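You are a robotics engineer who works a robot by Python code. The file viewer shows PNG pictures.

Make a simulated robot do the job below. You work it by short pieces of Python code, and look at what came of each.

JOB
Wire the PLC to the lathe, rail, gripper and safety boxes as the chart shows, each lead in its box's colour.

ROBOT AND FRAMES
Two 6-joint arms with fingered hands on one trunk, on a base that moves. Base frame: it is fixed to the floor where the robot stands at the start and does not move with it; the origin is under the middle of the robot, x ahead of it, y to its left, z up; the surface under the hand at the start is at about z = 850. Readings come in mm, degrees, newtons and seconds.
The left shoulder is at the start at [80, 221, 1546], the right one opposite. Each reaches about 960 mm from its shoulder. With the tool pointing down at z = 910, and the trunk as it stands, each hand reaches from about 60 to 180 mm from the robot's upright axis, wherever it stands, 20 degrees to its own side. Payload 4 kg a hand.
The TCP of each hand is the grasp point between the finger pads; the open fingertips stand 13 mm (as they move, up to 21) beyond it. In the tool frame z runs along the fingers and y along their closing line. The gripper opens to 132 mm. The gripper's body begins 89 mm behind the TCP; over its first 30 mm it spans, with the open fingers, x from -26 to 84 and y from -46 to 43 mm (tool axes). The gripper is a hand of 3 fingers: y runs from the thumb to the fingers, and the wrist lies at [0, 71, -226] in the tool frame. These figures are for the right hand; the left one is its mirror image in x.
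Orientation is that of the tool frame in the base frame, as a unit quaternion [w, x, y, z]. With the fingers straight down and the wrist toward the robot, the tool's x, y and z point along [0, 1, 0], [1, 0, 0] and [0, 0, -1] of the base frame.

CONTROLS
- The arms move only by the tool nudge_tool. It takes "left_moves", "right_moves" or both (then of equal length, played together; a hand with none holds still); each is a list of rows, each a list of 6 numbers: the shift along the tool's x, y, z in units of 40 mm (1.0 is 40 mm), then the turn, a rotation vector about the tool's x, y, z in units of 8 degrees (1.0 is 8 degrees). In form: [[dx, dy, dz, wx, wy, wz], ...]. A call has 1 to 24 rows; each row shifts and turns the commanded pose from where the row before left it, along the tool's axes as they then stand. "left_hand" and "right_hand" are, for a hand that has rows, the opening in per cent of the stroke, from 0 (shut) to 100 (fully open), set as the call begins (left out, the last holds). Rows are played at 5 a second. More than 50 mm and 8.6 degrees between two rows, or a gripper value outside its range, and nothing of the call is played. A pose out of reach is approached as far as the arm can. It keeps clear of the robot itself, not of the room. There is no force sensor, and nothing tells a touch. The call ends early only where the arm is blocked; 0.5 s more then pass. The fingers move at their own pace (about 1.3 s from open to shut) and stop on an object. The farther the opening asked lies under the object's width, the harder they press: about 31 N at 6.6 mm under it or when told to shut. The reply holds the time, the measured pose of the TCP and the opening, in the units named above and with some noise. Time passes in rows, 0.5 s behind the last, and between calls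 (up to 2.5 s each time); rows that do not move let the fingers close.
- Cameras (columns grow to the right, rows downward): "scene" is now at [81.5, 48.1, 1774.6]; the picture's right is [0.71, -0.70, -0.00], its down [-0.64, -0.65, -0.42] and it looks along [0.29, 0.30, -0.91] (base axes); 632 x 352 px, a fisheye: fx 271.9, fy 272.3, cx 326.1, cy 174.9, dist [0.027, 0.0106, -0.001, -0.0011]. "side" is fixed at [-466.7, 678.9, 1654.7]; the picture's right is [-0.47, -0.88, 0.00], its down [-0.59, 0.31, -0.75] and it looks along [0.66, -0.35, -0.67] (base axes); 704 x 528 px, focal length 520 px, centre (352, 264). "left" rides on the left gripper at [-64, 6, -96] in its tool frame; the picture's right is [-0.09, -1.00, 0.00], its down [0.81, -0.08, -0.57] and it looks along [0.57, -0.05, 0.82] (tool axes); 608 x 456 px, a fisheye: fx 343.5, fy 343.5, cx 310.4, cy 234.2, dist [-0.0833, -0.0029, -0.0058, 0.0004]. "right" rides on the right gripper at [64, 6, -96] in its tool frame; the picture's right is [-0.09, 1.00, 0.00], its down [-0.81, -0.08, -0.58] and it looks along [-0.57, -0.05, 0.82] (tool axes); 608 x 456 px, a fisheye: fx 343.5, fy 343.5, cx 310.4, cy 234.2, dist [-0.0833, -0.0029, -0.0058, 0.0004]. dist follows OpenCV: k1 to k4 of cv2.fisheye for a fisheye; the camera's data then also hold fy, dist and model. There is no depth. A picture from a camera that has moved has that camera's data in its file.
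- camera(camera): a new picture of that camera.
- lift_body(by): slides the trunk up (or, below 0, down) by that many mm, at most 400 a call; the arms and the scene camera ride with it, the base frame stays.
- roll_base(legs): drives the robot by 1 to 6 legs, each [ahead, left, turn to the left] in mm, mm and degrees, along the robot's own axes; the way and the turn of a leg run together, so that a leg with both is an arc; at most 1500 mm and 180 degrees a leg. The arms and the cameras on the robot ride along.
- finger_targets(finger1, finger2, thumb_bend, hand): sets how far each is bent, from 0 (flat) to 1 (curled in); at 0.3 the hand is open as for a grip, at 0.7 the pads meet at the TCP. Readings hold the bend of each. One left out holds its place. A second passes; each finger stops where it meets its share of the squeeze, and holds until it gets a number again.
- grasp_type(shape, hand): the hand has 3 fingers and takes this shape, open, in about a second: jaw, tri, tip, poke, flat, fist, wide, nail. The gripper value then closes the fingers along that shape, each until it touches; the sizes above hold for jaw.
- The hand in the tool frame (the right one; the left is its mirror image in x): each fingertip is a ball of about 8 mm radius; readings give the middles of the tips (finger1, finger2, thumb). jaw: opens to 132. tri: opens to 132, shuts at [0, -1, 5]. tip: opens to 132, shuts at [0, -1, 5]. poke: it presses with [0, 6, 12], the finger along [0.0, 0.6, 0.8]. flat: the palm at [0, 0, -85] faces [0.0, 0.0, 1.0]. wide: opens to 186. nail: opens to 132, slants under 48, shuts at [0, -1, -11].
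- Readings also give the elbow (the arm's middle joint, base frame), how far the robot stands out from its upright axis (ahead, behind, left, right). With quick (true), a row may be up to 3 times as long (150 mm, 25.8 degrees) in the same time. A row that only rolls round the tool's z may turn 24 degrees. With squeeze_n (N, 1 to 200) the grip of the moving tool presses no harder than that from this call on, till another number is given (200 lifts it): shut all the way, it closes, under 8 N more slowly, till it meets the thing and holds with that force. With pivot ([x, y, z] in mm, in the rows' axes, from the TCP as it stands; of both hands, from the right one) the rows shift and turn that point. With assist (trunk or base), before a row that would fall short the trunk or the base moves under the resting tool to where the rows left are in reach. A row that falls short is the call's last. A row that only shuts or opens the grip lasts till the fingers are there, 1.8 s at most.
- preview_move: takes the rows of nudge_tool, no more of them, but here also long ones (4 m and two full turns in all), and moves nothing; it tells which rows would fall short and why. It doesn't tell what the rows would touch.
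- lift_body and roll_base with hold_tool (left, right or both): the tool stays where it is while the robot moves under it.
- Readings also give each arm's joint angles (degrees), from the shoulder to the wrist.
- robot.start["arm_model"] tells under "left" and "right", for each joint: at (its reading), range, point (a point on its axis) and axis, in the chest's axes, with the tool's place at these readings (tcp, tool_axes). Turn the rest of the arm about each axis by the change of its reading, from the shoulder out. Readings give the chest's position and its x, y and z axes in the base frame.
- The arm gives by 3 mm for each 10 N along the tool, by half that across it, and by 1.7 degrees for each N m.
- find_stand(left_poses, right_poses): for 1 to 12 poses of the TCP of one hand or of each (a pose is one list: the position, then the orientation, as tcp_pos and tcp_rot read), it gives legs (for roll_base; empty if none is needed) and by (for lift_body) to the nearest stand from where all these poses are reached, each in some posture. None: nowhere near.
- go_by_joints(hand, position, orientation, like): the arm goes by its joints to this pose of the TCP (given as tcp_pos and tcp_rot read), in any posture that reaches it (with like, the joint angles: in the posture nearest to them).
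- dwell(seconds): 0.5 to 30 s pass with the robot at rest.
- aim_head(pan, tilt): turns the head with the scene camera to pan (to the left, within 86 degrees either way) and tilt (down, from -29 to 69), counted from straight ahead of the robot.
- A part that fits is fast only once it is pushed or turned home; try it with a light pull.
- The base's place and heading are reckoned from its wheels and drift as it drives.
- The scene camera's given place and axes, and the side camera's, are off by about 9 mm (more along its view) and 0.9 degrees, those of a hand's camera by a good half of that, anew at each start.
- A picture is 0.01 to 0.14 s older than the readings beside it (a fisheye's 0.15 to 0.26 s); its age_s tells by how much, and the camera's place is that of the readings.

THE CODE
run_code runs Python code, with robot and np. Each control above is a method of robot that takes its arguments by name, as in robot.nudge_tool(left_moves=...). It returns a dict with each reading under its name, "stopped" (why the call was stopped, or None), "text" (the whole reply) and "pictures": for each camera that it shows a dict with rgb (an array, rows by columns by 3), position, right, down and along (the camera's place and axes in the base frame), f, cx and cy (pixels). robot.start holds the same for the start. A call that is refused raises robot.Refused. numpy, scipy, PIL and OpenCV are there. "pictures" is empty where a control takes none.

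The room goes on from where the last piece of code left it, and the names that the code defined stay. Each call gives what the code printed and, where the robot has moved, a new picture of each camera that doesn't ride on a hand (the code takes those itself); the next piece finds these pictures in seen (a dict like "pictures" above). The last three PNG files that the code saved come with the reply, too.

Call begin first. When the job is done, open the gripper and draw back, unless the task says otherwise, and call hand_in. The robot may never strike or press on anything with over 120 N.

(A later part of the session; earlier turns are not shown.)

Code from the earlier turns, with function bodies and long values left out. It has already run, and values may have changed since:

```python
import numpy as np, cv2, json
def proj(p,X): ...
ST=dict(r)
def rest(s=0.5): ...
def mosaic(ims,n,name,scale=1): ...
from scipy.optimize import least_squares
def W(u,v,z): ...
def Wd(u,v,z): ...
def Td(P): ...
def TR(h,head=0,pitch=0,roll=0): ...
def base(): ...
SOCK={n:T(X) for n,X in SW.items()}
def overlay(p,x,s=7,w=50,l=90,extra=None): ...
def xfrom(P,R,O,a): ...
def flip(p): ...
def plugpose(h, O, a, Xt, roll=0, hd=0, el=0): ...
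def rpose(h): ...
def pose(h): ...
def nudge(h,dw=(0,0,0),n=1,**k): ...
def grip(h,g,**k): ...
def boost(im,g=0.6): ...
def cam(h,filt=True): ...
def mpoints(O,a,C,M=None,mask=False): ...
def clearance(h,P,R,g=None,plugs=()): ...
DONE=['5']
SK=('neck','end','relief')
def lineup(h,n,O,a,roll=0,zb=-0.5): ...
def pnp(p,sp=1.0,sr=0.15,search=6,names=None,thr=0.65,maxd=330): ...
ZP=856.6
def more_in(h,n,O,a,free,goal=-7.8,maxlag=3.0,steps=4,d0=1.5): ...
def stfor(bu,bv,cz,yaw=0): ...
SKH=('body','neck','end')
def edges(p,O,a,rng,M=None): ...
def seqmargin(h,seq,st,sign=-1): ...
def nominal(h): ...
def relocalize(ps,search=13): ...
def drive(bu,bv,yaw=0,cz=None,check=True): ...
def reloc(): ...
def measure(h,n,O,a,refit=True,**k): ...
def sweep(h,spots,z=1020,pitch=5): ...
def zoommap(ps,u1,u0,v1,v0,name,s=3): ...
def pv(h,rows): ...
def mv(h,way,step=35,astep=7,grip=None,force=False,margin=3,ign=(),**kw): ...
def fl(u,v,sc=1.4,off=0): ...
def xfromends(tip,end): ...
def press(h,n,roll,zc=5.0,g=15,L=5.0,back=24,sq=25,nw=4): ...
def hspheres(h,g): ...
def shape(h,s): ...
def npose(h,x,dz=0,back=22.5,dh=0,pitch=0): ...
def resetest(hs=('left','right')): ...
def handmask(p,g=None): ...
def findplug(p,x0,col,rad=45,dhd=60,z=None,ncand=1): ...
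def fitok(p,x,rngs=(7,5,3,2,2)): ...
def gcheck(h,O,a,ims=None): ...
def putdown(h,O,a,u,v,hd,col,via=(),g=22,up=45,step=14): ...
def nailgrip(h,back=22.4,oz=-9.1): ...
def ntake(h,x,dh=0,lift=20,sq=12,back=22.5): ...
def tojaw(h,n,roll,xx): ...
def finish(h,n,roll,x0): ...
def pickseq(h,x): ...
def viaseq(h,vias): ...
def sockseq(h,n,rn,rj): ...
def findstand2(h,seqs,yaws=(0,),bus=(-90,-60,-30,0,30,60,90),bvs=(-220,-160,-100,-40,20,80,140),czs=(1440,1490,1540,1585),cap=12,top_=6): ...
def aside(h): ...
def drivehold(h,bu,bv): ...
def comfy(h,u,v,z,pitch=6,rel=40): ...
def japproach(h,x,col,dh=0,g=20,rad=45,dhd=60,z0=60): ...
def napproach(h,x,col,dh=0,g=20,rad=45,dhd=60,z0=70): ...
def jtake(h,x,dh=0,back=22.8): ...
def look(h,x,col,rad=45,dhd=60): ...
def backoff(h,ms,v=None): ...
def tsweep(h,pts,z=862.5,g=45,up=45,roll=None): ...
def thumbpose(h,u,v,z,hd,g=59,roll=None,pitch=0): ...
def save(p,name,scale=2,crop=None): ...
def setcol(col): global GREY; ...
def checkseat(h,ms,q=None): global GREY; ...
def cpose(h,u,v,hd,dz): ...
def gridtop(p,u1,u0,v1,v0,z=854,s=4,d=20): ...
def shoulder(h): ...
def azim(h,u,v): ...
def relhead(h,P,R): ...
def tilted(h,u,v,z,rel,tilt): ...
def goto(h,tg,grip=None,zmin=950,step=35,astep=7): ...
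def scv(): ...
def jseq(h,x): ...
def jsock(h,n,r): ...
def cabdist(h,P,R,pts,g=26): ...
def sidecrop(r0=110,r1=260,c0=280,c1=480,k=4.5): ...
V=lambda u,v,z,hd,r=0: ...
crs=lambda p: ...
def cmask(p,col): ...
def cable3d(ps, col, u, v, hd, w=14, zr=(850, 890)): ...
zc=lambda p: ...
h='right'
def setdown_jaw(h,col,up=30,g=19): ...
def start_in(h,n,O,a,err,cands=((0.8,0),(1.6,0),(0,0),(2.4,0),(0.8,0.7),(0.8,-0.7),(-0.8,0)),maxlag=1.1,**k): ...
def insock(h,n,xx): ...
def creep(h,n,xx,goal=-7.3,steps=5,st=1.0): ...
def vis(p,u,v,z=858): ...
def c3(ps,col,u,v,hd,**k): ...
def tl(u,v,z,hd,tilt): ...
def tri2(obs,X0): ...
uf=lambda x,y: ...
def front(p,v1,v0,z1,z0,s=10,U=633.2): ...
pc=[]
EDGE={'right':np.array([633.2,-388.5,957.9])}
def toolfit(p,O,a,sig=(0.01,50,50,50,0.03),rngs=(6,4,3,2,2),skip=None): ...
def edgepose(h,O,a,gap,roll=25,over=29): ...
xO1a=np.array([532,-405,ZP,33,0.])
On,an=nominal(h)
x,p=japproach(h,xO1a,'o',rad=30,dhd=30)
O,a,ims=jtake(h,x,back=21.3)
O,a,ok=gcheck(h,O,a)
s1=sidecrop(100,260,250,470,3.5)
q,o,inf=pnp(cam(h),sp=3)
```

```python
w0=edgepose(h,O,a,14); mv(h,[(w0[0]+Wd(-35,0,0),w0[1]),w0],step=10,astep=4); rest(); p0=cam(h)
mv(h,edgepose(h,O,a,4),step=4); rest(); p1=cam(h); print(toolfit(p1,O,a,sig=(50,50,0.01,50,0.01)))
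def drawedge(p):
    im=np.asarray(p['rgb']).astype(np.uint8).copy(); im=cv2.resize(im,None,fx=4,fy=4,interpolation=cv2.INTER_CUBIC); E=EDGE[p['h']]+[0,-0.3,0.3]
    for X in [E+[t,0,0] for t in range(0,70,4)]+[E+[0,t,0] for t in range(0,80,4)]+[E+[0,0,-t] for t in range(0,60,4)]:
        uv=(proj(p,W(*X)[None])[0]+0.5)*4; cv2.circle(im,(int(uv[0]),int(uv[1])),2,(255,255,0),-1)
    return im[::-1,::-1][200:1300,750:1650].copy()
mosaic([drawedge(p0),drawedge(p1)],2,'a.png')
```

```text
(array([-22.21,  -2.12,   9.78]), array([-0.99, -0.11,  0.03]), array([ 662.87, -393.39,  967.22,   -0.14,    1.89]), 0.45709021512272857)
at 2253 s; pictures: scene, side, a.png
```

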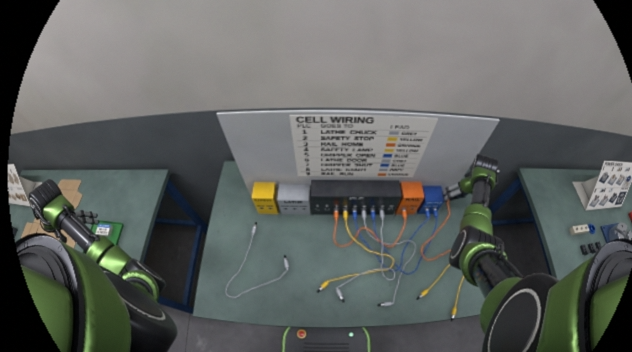

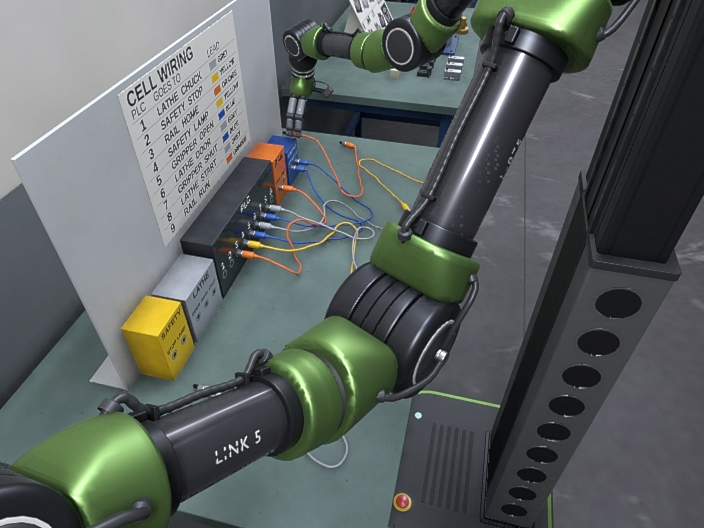

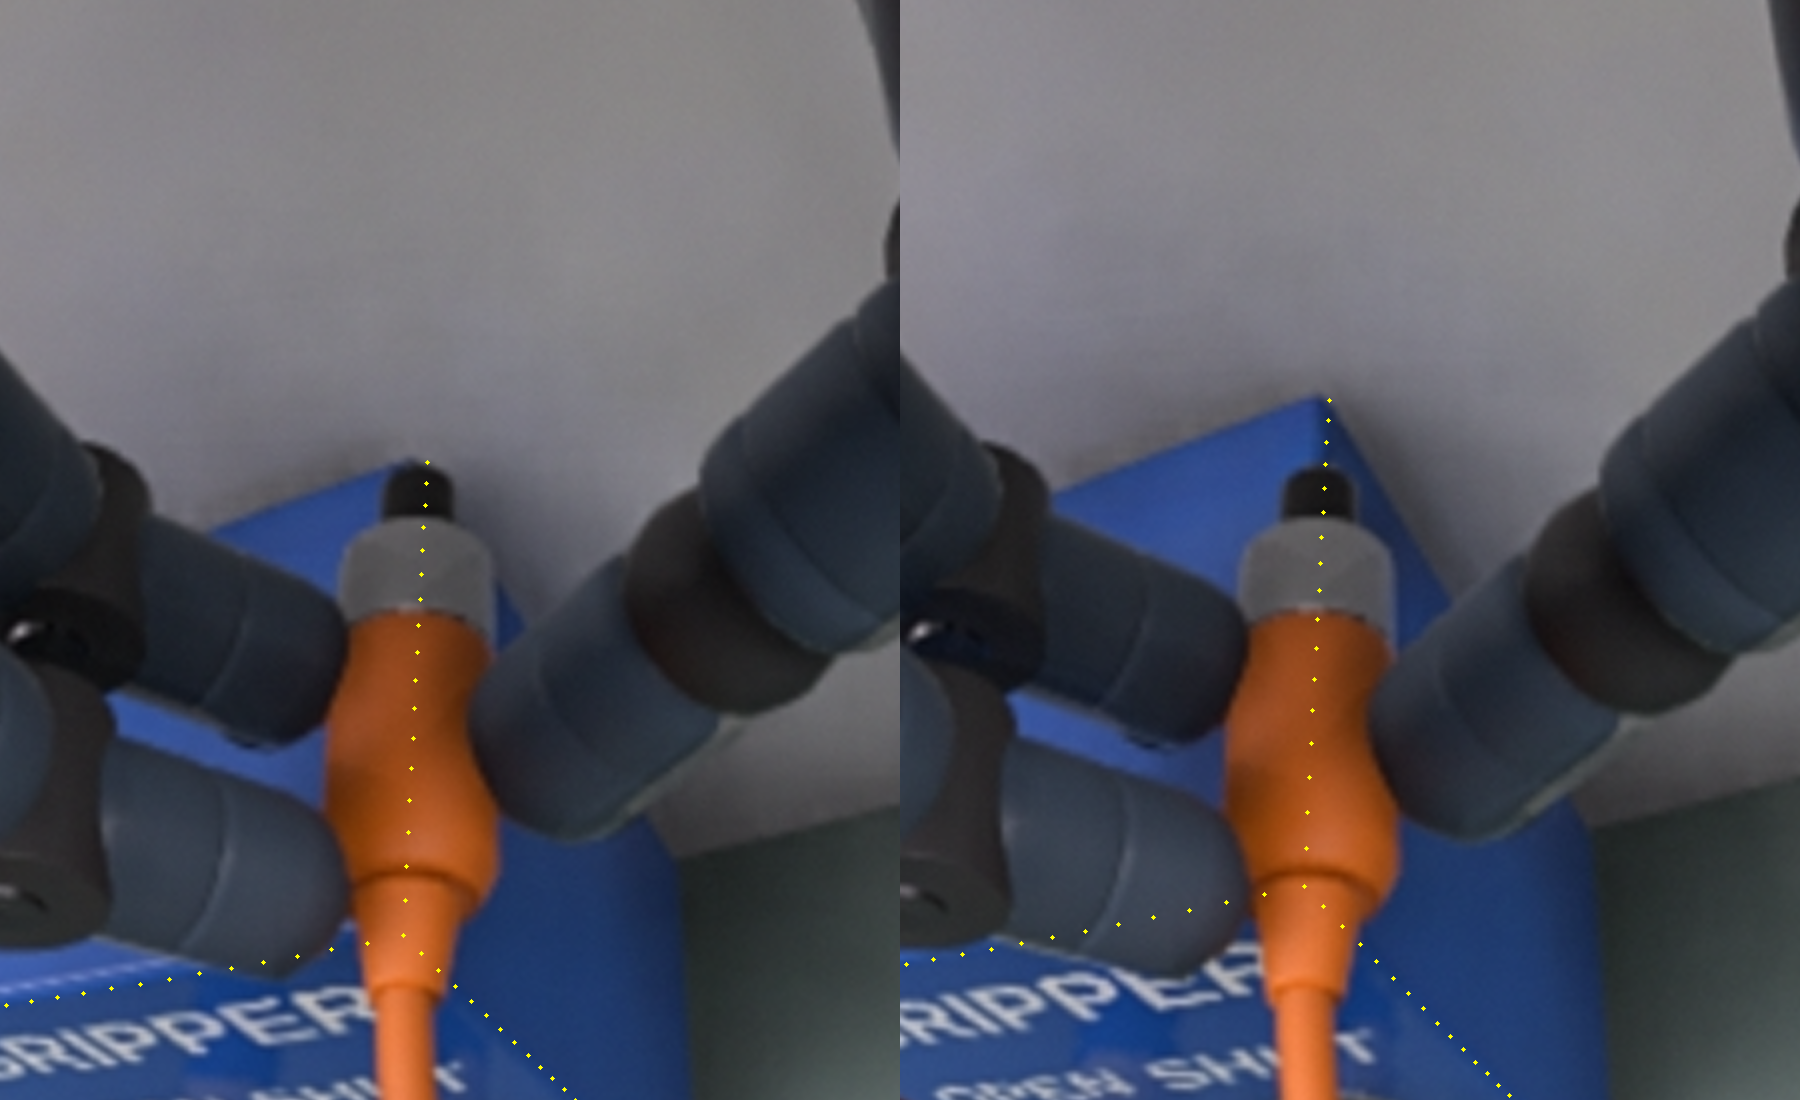

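```python
def deepen(h,O,a,goal=5.8,first=4.5,steps=7,st=1.3):
    R=pose(h)[1]; dn=Td(R[:,2]); dn[0]=0; dn/=np.linalg.norm(dn); ims=[]; tot=0; O0=O.copy()
    O,a,x,e=toolfit(cam(h),O,a,sig=(50,50,0.01,50,0.01)); print('start',O,a,round(e,2))
    for i in range(steps):
        s=first if i==0 else st; nudge(h,dn*s,n=2,contact=True); tot+=s
        if i==0: grip(h,0,squeeze_n=6)
        rest(); p=cam(h); O,a,x,e=toolfit(p,O-[0,0,0.4*(i>1)],a,sig=(0.05,50,50,50,0.02)); lag=(Td(rpose(h)[0]-pose(h)[0]))@dn
        print(' %.1f'%tot,'O',O,'a',a,'e %.2f'%e,'lag %.1f'%lag,'w',ST[h+'_grip_width']); ims.append(overlay(p,x,s=5))
        if O[2]<goal or tot+(O[2]-O0[2])>10.5: break
    return O,a,dn,tot,ims
O2,a2,dn,tot,ims=deepen(h,O,a); mosaic(ims,7,'a.png')
```

```text
start [-22.22  -2.1    9.78] [-0.99 -0.11  0.04] 0.46
 4.5 O [-22.22  -2.14  10.15] a [-0.99 -0.11  0.05] e 0.42 lag -2.5 w 11.7
 5.8 O [-22.22  -1.96   9.68] a [-0.99 -0.11  0.05] e 0.44 lag -3.3 w 11.7
 7.1 O [-22.22  -2.09   9.53] a [-0.99 -0.11  0.04] e 0.43 lag -2.9 w 11.7
 8.4 O [-22.22  -2.13   8.87] a [-0.99 -0.11  0.04] e 0.42 lag -4.2 w 11.8
 9.7 O [-22.22  -2.15   8.76] a [-0.99 -0.11  0.04] e 0.43 lag -5.3 w 11.8
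 11.0 O [-22.22  -3.18   5.47] a [-0.99 -0.15  0.05] e 0.54 lag -4.6 w 11.8
at 2260 s; pictures: scene, side, a.png
```

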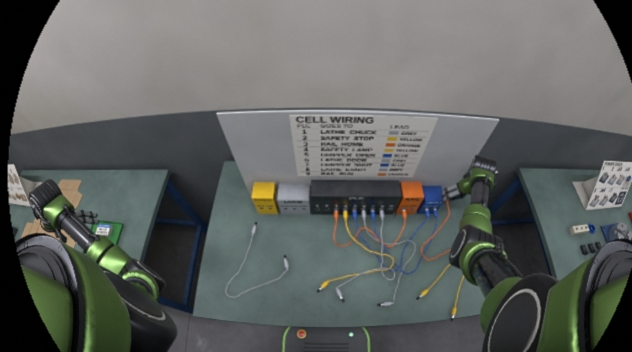

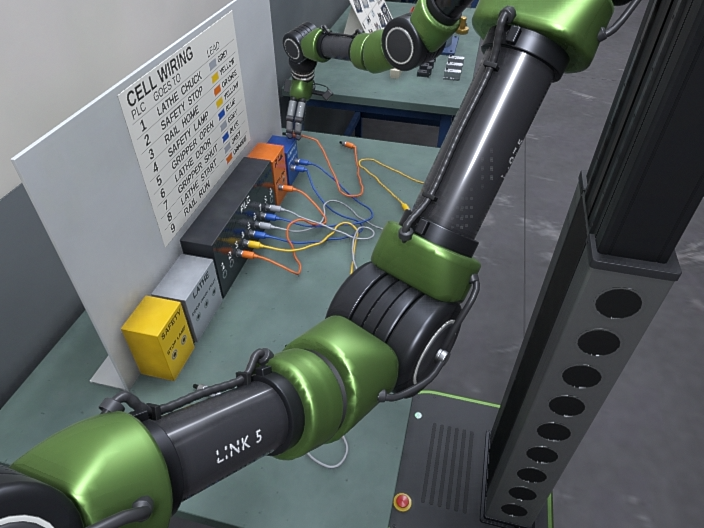

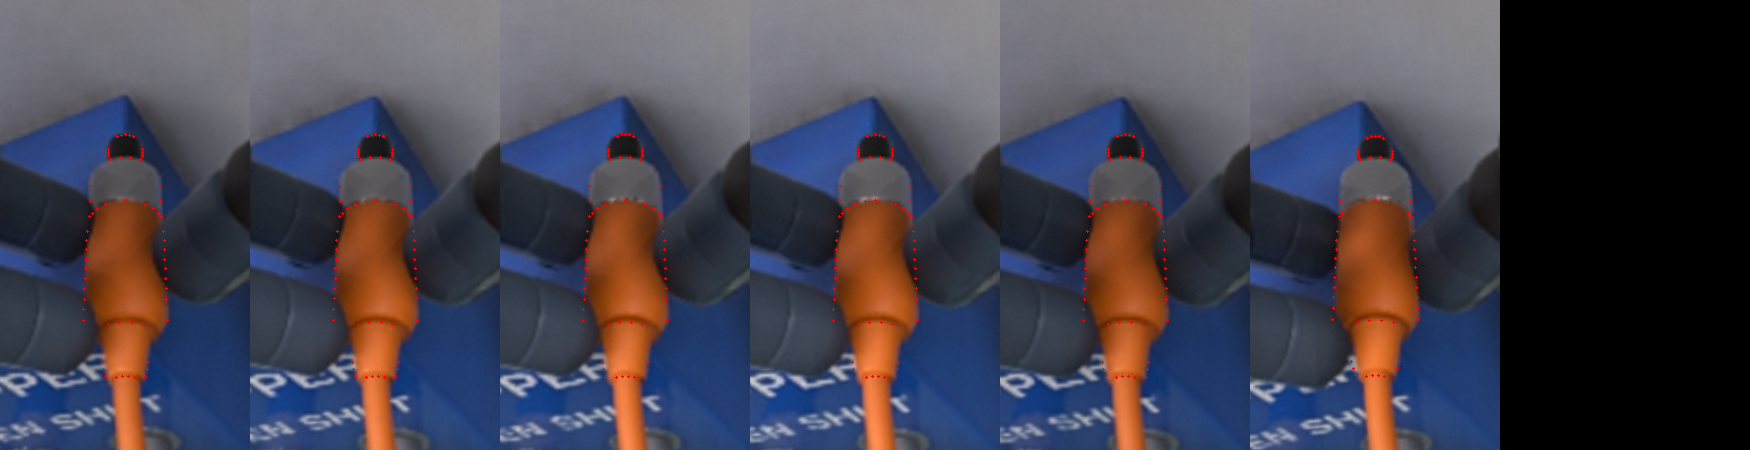

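```python
nudge(h,-dn*2.5,n=2,contact=True); grip(h,0,squeeze_n=18); rest(); p1=cam(h); print(toolfit(p1,O2,a2,sig=(0.05,50,50,50,0.02)),ST[h+'_grip_width'])
nudge(h,-dn*14,n=3,contact=True); rest(); resetest([h]); p2=cam(h); ims=[]
for sg in((0.05,50,50,50,0.02),(50,50,0.01,50,0.02),(50,50,50,50,0.02)):
    r=toolfit(p2,O2,a2,sig=sg,skip=('neck','end')); print(r,ST[h+'_grip_width']); ims.append(overlay(p2,r[2],s=9))
print(ST[h+'_fingertips']); mosaic(ims,3,'a.png')
```

```text
(array([-22.22,  -2.56,   4.96]), array([-0.99, -0.14,  0.05]), array([ 662.5 , -393.17,  964.87,   -1.44,    0.43]), 0.5173042144668717) 12.1
(array([-22.23,  -2.84,   4.79]), array([-0.99, -0.15,  0.02]), array([ 662.49, -398.7 ,  977.48,   -2.24,    1.74]), 1.0417106530495719) 11.7
(array([-22.93,  -2.81,   5.47]), array([-0.99, -0.14,  0.02]), array([ 663.23, -398.33,  976.95,   -2.09,    2.22]), 0.9608921522866789) 11.7
(array([-25.56,  -3.04,   8.2 ]), array([-0.99, -0.14, -0.  ]), array([ 666.04, -397.14,  974.69,   -2.47,    3.05]), 0.835151330350288) 11.7
[[12.6, 14.3, 5.6], [-11.7, 11.4, 5.3], [1.0, -12.5, 3.5]]
at 2263 s; pictures: scene, side, a.png
```

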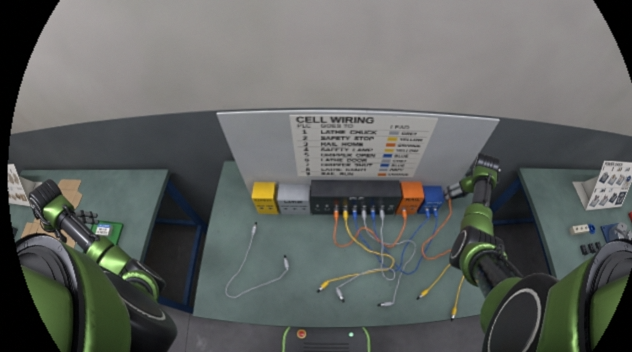

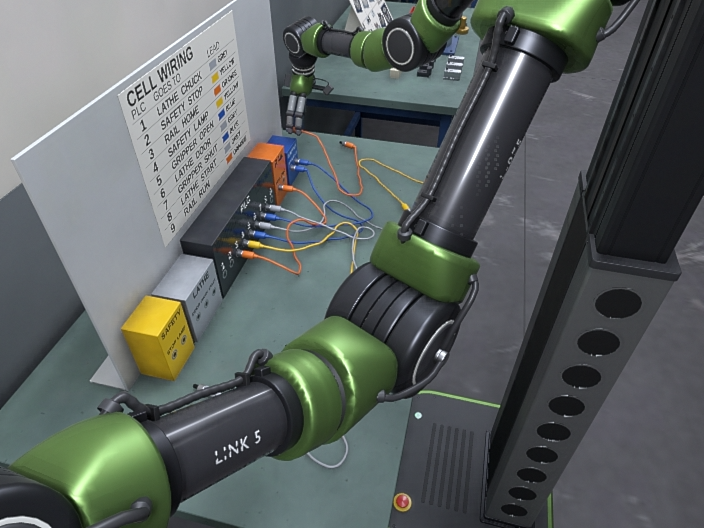

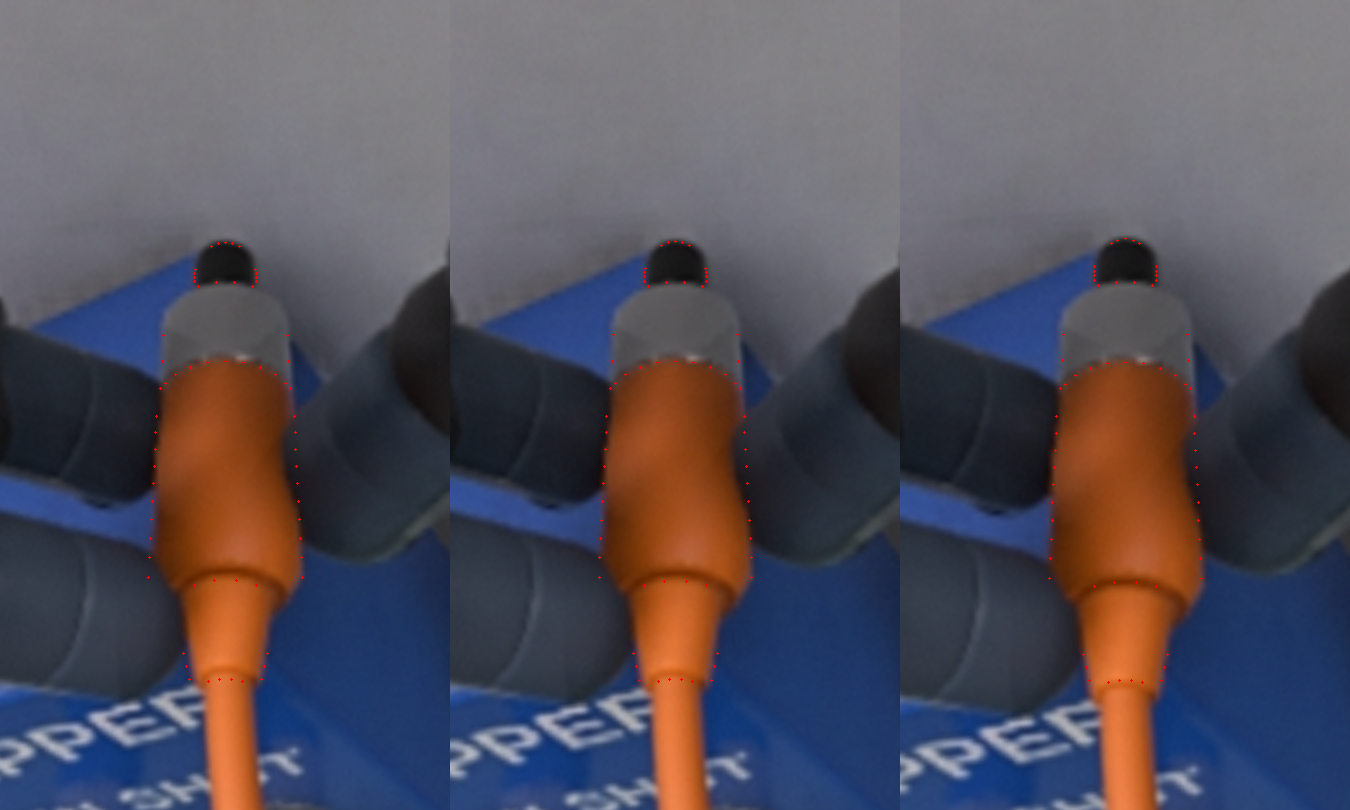

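```python
O,a,_,e=toolfit(p2,np.array([-24.2,-2.9,6.8]),a2,sig=(50,50,0.01,50,0.015)); print(O,a,e)
n='9'; roll=18
mv(h,[V(600,-392,985,0,22),V(575,-320,970,0,20),V(572,-225,950,0,18),plugpose(h,O,a,SOCK[n]+[-60,-1,16],roll)],step=10,astep=4); ims=[]; O,a,ok=gcheck(h,O,a,ims)
print(clearance(h,*plugpose(h,O,a,SOCK[n],roll),12,['8']),clearance(h,*plugpose(h,O,a,SOCK[n],roll),12,['HOME']))
mosaic([flip(cam(h))]+ims,2,'a.png')
```

```text
[-24.21  -2.95   6.8 ] [-0.99 -0.14  0.01] 0.26061485350967994
  grip [-24.24  -2.92   6.81] [-0.99 -0.15  0.01] e 0.46 w 11.7 at [ 573.92 -180.41  915.8    -0.42   -0.13]
{'box': np.float64(0.6264714506186522), 'board': np.float64(36.21205394833146), 'table': np.float64(38.49843952534127), 'plug': np.float64(5.532362565372084)} {'box': np.float64(0.6264714506186522), 'board': np.float64(36.21205394833146), 'table': np.float64(38.49843952534127), 'plug': np.float64(4.741672428672741)}
at 2271 s; pictures: scene, side, a.png
```

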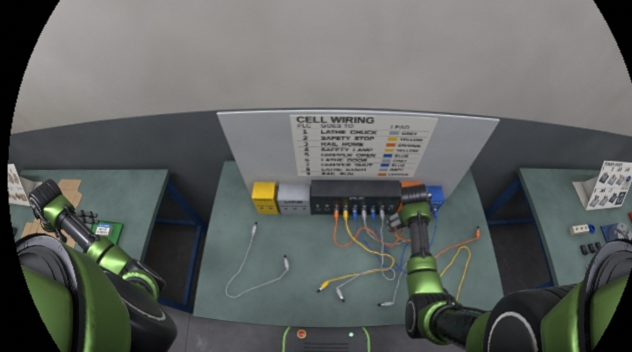

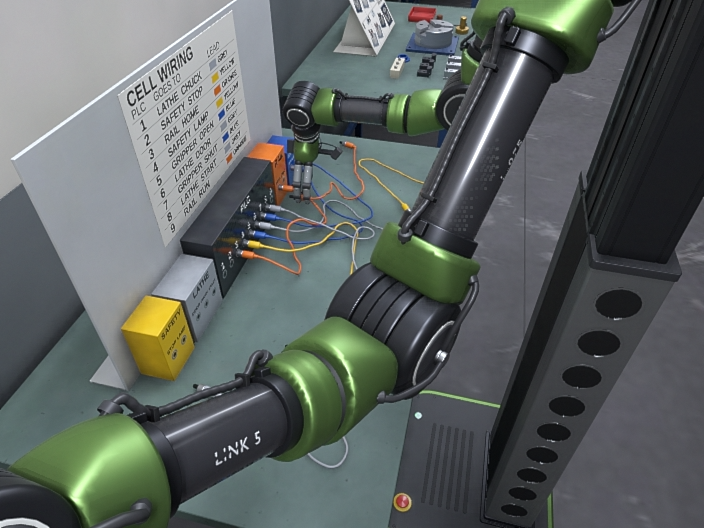

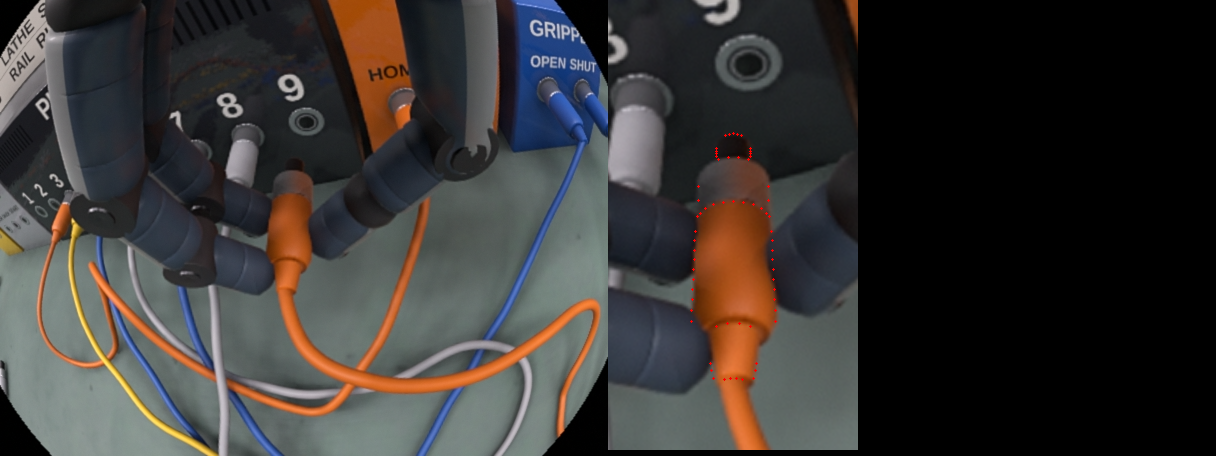

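```python
q,x,err,O,a,ims=lineup(h,n,O,a,roll,zb=0.1); q,x,err,O,a,im2,free=start_in(h,n,O,a,err,cands=((0.1,0),(0.9,0),(-0.7,0),(1.7,0),(-1.5,0),(0.1,0.7),(0.1,-0.7)),maxlag=1.6); mosaic(ims[-1:]+im2[-2:],3,'a.png')
```

```text
9 err [-41.22  -0.3    1.32  -0.02   0.27] O [-24.25  -2.93   6.81] a [-0.15  0.01] e 0.46 ['9', 't2', 't3', 't4', 't8', 't9', 'tOPEN'] (array([ 0.89, -0.39,  0.58]), 0.09, array([0.12, 0.15, 0.23])) w 11.7
9 err [-26.32  -0.48  -0.22   0.24  -0.22] O [-24.23  -2.86   6.83] a [-0.14  0.01] e 0.42 ['9', 't3', 't4', 't8', 't9', 'tOPEN'] (array([ 0.38, -1.01,  0.22]), 0.08, array([0.1 , 0.15, 0.19])) w 11.7
9 err [-16.59  -0.72  -0.02   1.58  -0.23] O [-24.19  -2.98   6.79] a [-0.12  0.02] e 0.50 ['t3', 't4', 't5', 't8', 't9'] (array([ 0.43, -1.48,  0.1 ]), 0.07, array([0.24, 0.48, 0.35])) w 11.7
9 err [-17.57   0.37  -0.34   0.02  -0.39] O [-24.1   -2.94   6.8 ] a [-0.12  0.02] e 0.52 ['t3', 't4', 't5', 't8', 't9'] (array([ 0.38, -1.08, -0.53]), 0.05, array([0.24, 0.46, 0.34])) w 11.7
  try 0.1 0
9 err [-16.41   0.19   0.38  -0.26  -0.36] O [-24.14  -2.96   6.8 ] a [-0.12  0.01] e 0.49 ['t3', 't4', 't5', 't8', 't9'] (array([ 0.18, -0.65, -0.46]), 0.09, array([0.27, 0.52, 0.38])) w 11.8
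9 err [-14.18   0.06   0.02  -0.23  -0.41] O [-24.12  -2.97   6.79] a [-0.12  0.01] e 0.47 ['t3', 't4', 't5', 't9'] (array([ 0.51, -0.91, -0.19]), 0.03, array([0.28, 0.48, 0.38])) w 11.8
    lag [ 0.23 -0.12 -0.36  0.08 -0.06]
9 err [-13.05  -0.     0.47  -0.17  -0.4 ] O [-24.21  -2.97   6.79] a [-0.12  0.01] e 0.79 ['t3', 't4', 't5', 't9'] (array([ 0.2 , -0.86, -0.38]), 0.03, array([0.27, 0.48, 0.38])) w 11.8
    lag [ 0.08 -0.18  0.09  0.08 -0.04]
9 err [-12.    -0.15  -0.    -0.27  -0.36] O [-24.23  -3.     6.79] a [-0.12  0.01] e 0.82 ['t3', 't4', 't5', 't9'] (array([-0.16, -1.29, -0.38]), 0.03, array([0.27, 0.49, 0.38])) w 11.8
    lag [-0.1  -0.31 -0.38  0.07 -0.  ]
9 err [-10.73  -0.01   0.25  -0.79  -0.39] O [-24.29  -2.88   6.83] a [-0.13  0.01] e 0.37 ['t3', 't4', 't5', 't9'] (array([ 0.27, -1.25, -0.88]), 0.04, array([0.3 , 0.53, 0.42])) w 11.8
    lag [-0.07 -0.3  -0.13  0.14 -0.03]
at 2283 s; pictures: scene, side, a.png
```

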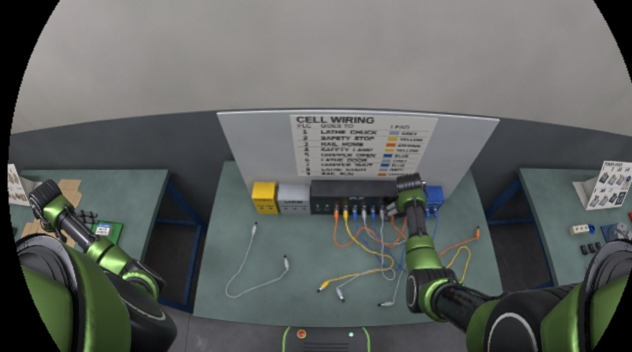

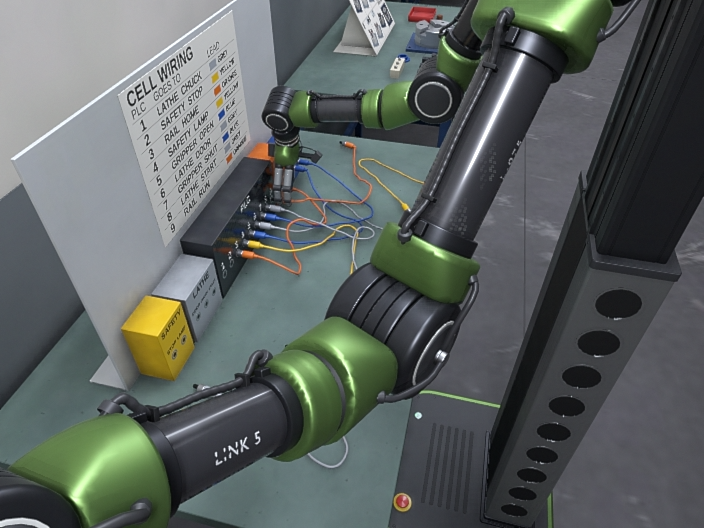

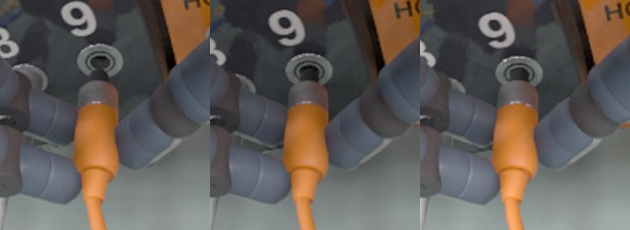

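```python
q,x,err,d,im3=more_in(h,n,O,a,free,goal=-6.6,maxlag=3.0,steps=5,d0=1.5); q,xx,O2,a2=insock(h,n,x); mosaic(im3[-2:]+[boost(overlay(q,xx,s=6))],3,'a.png')
```

```text
9 err [-9.59 -0.06  0.4  -0.73 -0.37] O [-24.27  -2.76   6.87] a [-0.13  0.01] e 0.44 ['t3', 't4', 't5', 't9'] (array([-0.  , -1.35, -0.13]), 0.04, array([0.26, 0.49, 0.39])) w 11.8
    lag [-0.39 -0.47  0.02  0.09 -0.01]
9 err [-8.32 -0.17  0.41 -1.27 -0.4 ] O [-24.54  -2.64   6.92] a [-0.14  0.01] e 0.45 ['t4', 't5', 't9'] (array([-0.61, -1.59, -0.22]), 0.05, array([0.26, 0.5 , 0.4 ])) w 11.6
    lag [-0.88 -0.74  0.03  0.09 -0.04]
9 err [-7.47  0.04 -0.08 -0.98 -0.41] O [-24.47  -2.5    6.96] a [-0.14  0.01] e 0.38 ['t4', 't5', 't9'] (array([-0.65, -1.26, -0.57]), 0.05, array([0.27, 0.51, 0.4 ])) w 11.6
    lag [-1.45 -0.67 -0.46  0.12 -0.06]
9 err [-5.79 -0.26  0.6  -1.22 -0.4 ] O [-24.47  -2.61   6.92] a [-0.14  0.01] e 0.82 ['t4', 't5', 't9'] (array([-0.78, -1.17, -0.  ]), 0.06, array([0.27, 0.53, 0.43])) w 11.6
    lag [-1.28 -0.85  0.23  0.12 -0.05]
  in [-3.93  0.06 -0.18 -2.62  3.12] e 0.34 O [-26.31  -2.76   7.77] a [-0.14 -0.06] off [-0.99 -1.76  0.26] w 11.6
at 2288 s; pictures: scene, side, a.png
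```

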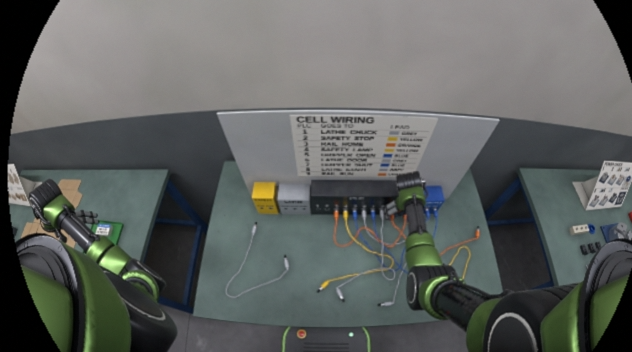

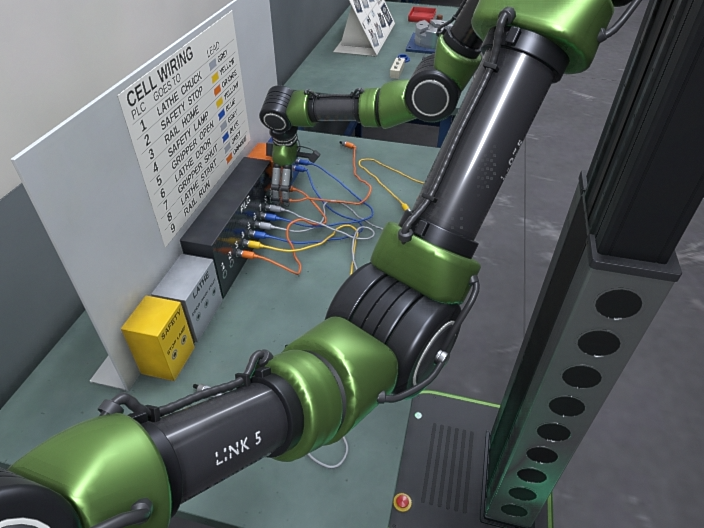

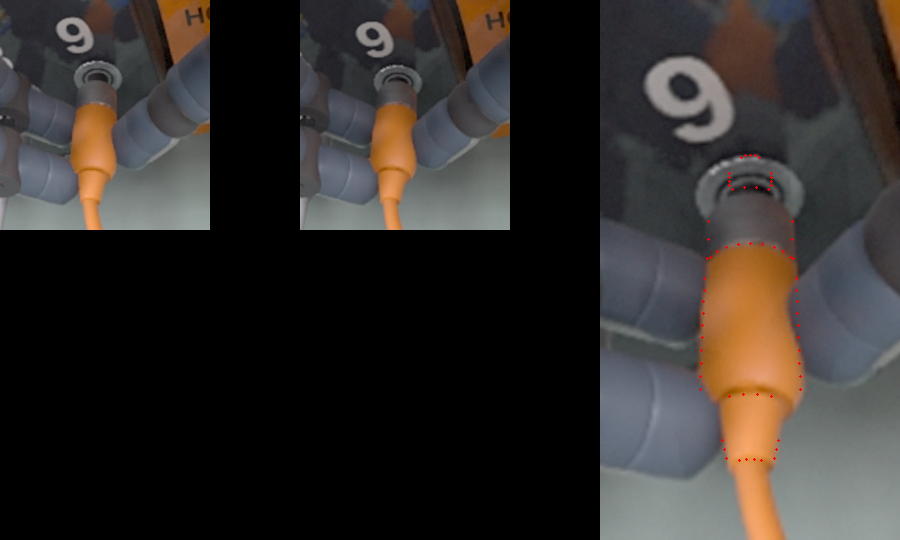

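```python
nudge(h,(-1.0,-0.6,0),contact=True)
q,xx,O,a,free,ims=finish(h,n,roll,np.r_[SOCK[n]+[-5,0,0],-1,1]); mosaic(ims,5,'a.png'); print(DONE)
```

```text
free plug [-6.97 -0.56  0.17  3.73 -1.09] 0.3
before closing [-6.96 -0.55  0.2   3.57 -0.96] 0.34 (array([-23.33,  -0.64,   7.53]), array([-1.  , -0.  ,  0.09]))
closed [-6.89 -0.37  0.63  2.36 -4.73] 0.22 [-23.78  -0.46   7.13] [-0.99 -0.04  0.15] 10.3
  plug [-5.49 -0.18 -0.57 -0.54 -1.75] e 0.32 slip 0.22 lag [-3.12  0.53 -0.76] w 10.6 4
  plug [-4.01 -0.45 -1.34 -0.46 -1.98] e 0.53 slip -0.18 lag [-4.4   0.44 -1.45] w 10.7 5
  plug [-0.79 -0.09 -0.98  0.64 -1.72] e 0.51 slip 0.31 lag [-3.59  0.61 -1.2 ] w 9.7 5
  plug [ 0.53 -0.03 -0.97  0.79 -1.99] e 0.56 slip 0.30 lag [-3.95  0.74 -1.06] w 10.1 4
  plug [ 0.73 -0.81 -1.99 -0.13 -1.99] e 0.59 slip 0.25 lag [-5.05  1.2  -2.08] w 9.7 3
  plug [ 1.63 -0.15 -2.01  0.69 -1.61] e 0.58 slip 1.83 lag [ 0.48  0.71 -0.8 ] w 9.3 4
  plug [ 2.88  0.01 -3.01  0.31 -2.13] e 0.69 slip 2.54 lag [-4.23  0.81 -1.58] w 10.3 4
SEATED 9 [ 0.19 -0.16 -0.02  0.16  0.03] 0.35
['5', 'OPEN', '6', '7', 'SHUT', '4', '3', 'HOME', '8', '9']
at 2320 s; pictures: scene, side, a.png
```

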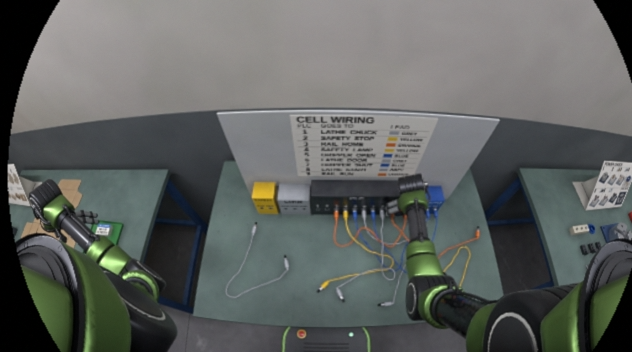

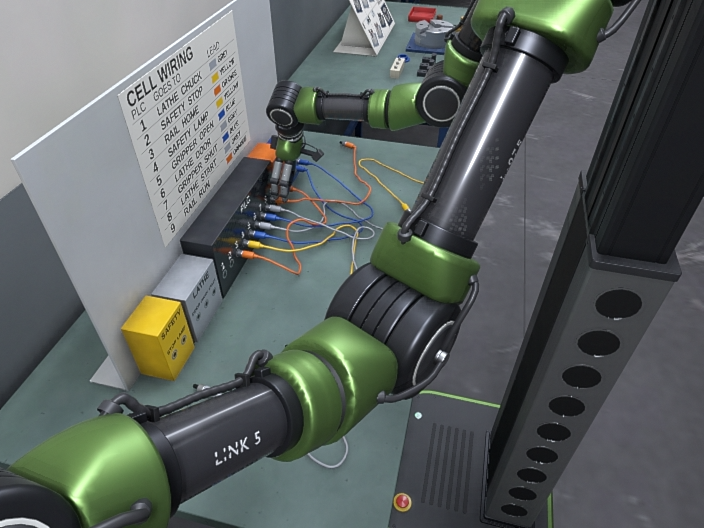

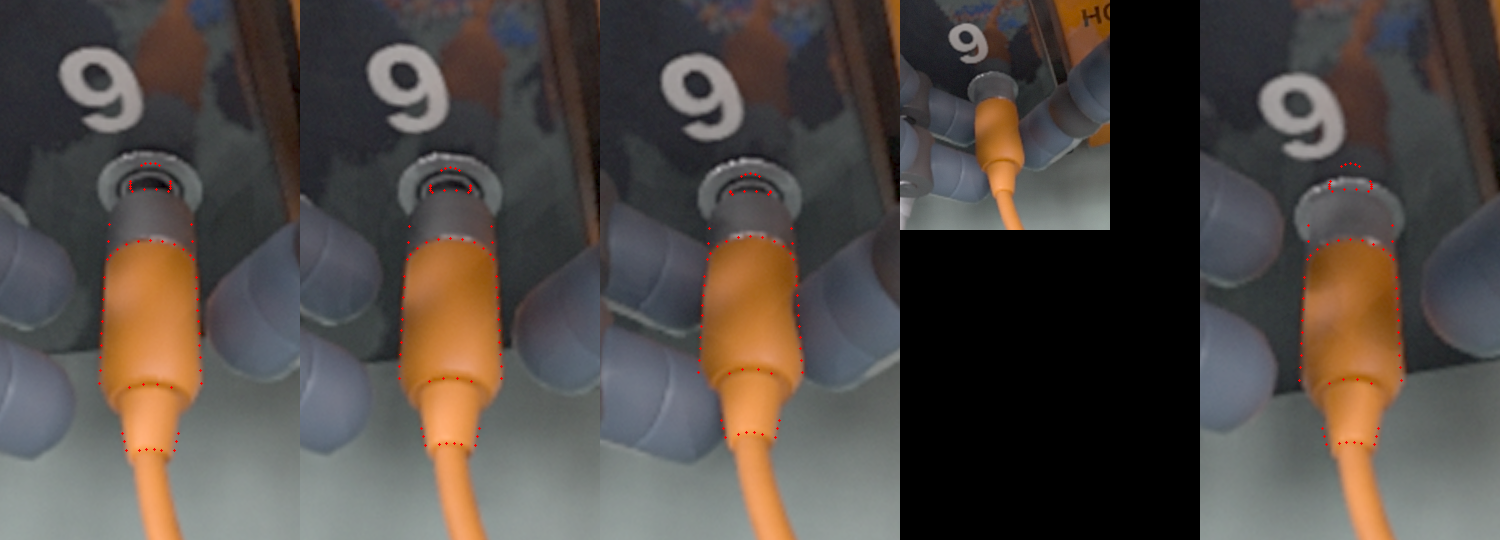

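```python
im=backoff(h,['7','8','9','HOME'],v=-175); save(im,'a.png',1)
mv(h,comfy(h,480,-400,1030)); rest(); p=cam(h); setcol('o'); xO1b,sc_=findplug(p,np.array([552,-575,ZP,-15,0.]),'o',45,45); print(xO1b,sc_)
xO1b=np.array(xO1b,float)
out=findstand2(h,[(h,jseq(h,xO1b)+[edgepose(h,On,an,12),edgepose(h,On,an,-5),plugpose(h,On,an,[575,-330,965],22)]+jsock(h,'RUN',20))],bus=(20,45,70),bvs=(-140,-100,-60,-20,20,62),czs=(1540,1585),cap=22)
```

```text
seat {'7': (-0.95, 0.36), '8': (-0.56, 0.35), '9': (0.0, 0.4), 'HOME': (-0.43, 0.23)}
[ 553.  -569.   856.6  -20.     0. ] 1.5299170124025632
([23.8], (70, 62, 0, 1540))
([23.3], (70, 20, 0, 1585))
([21.4], (45, 62, 0, 1540))
([22.4], (45, 20, 0, 1540))
([23.3], (20, 20, 0, 1540))
([21.8], (70, 20, 0, 1540))
at 2326 s; pictures: scene, side, a.png
```

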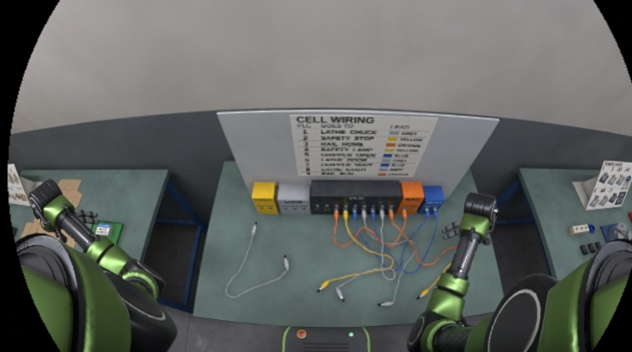

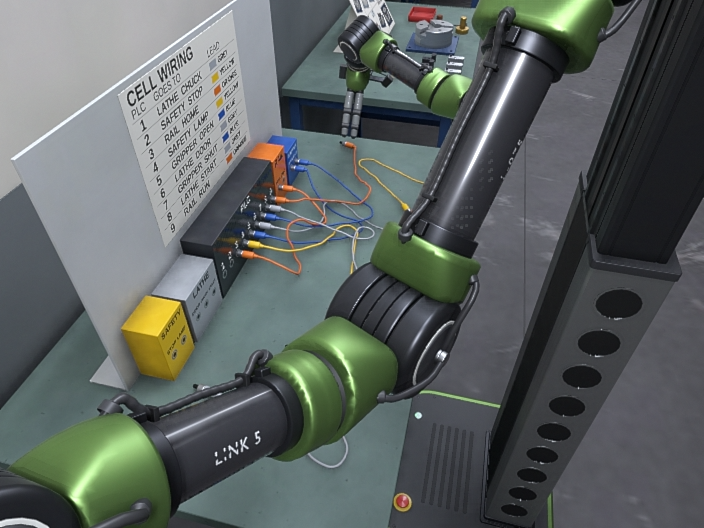

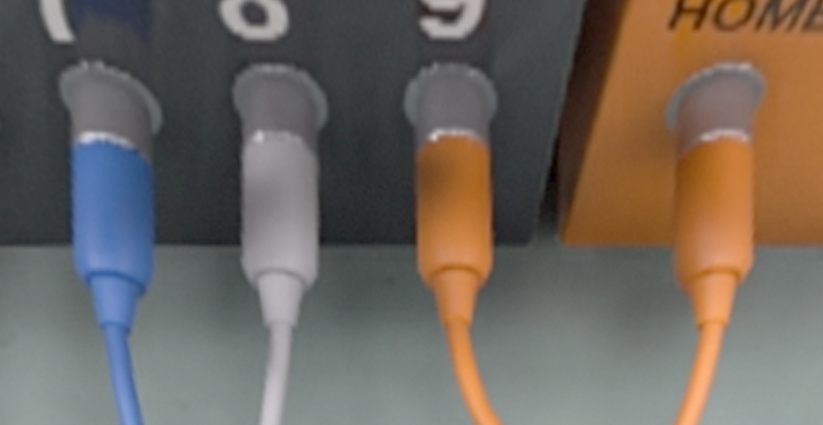

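```python
drive(50,10,0,1545); mv(h,comfy(h,500,-330,1020)); rest(); relocalize([cam(h)]); print(base())
x,p=japproach(h,xO1b,'o',rad=30,dhd=30); O,a,ims=jtake(h,x,back=20.0); O,a,ok=gcheck(h,O,a,ims); mosaic(ims,5,'a.png')
```

```text
base [  48.42    5.28   -0.2  1546.8 ]
reloc [11] [-0.86 -0.29] 0.08 rms 0.33
reloc [11] [0.01 0.01] 0.0 rms 0.33
[  49.34    6.43   -0.29 1546.8 ]
look [ 552.   -569.12  856.6   -19.75    0.  ] score 1.60 e 0.19
 O [-19.09  -1.95   9.56] a [-1.   -0.    0.05] e 0.33 cmd [ 533.28 -561.22  864.  ] read [ 534.58 -560.19  865.7 ]
 O [-18.81  -0.93   9.55] a [-1.   -0.    0.05] e 0.36 cmd [ 532.06 -562.28  864.  ] read [ 534.02 -561.5   865.2 ]
 O [-20.23  -0.86   9.6 ] a [-1.   -0.    0.05] e 0.32 cmd [ 530.92 -562.38  864.  ] read [ 532.5  -560.71  864.7 ]
{'body': 0.2, 'end': -0.21, 'front': 0.11, 'joint': -0.35, 'neck': -0.93, 'nose': -0.2, 'relief': 0.06, 'ring': 0.38, 'tip': 0.45}
held [-20.58  -3.88   9.61] [-0.99 -0.15  0.05] 0.41 12.8
lifted [-20.94  -3.54   9.63] [-0.98 -0.17  0.05] 0.54 11.5
  grip [-20.95  -3.53   9.63] [-0.98 -0.17  0.05] e 0.52 w 11.5 at [ 549.75 -571.55  880.08  -29.1     0.02]
at 2347 s; pictures: scene, side, b.png, a.png
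```

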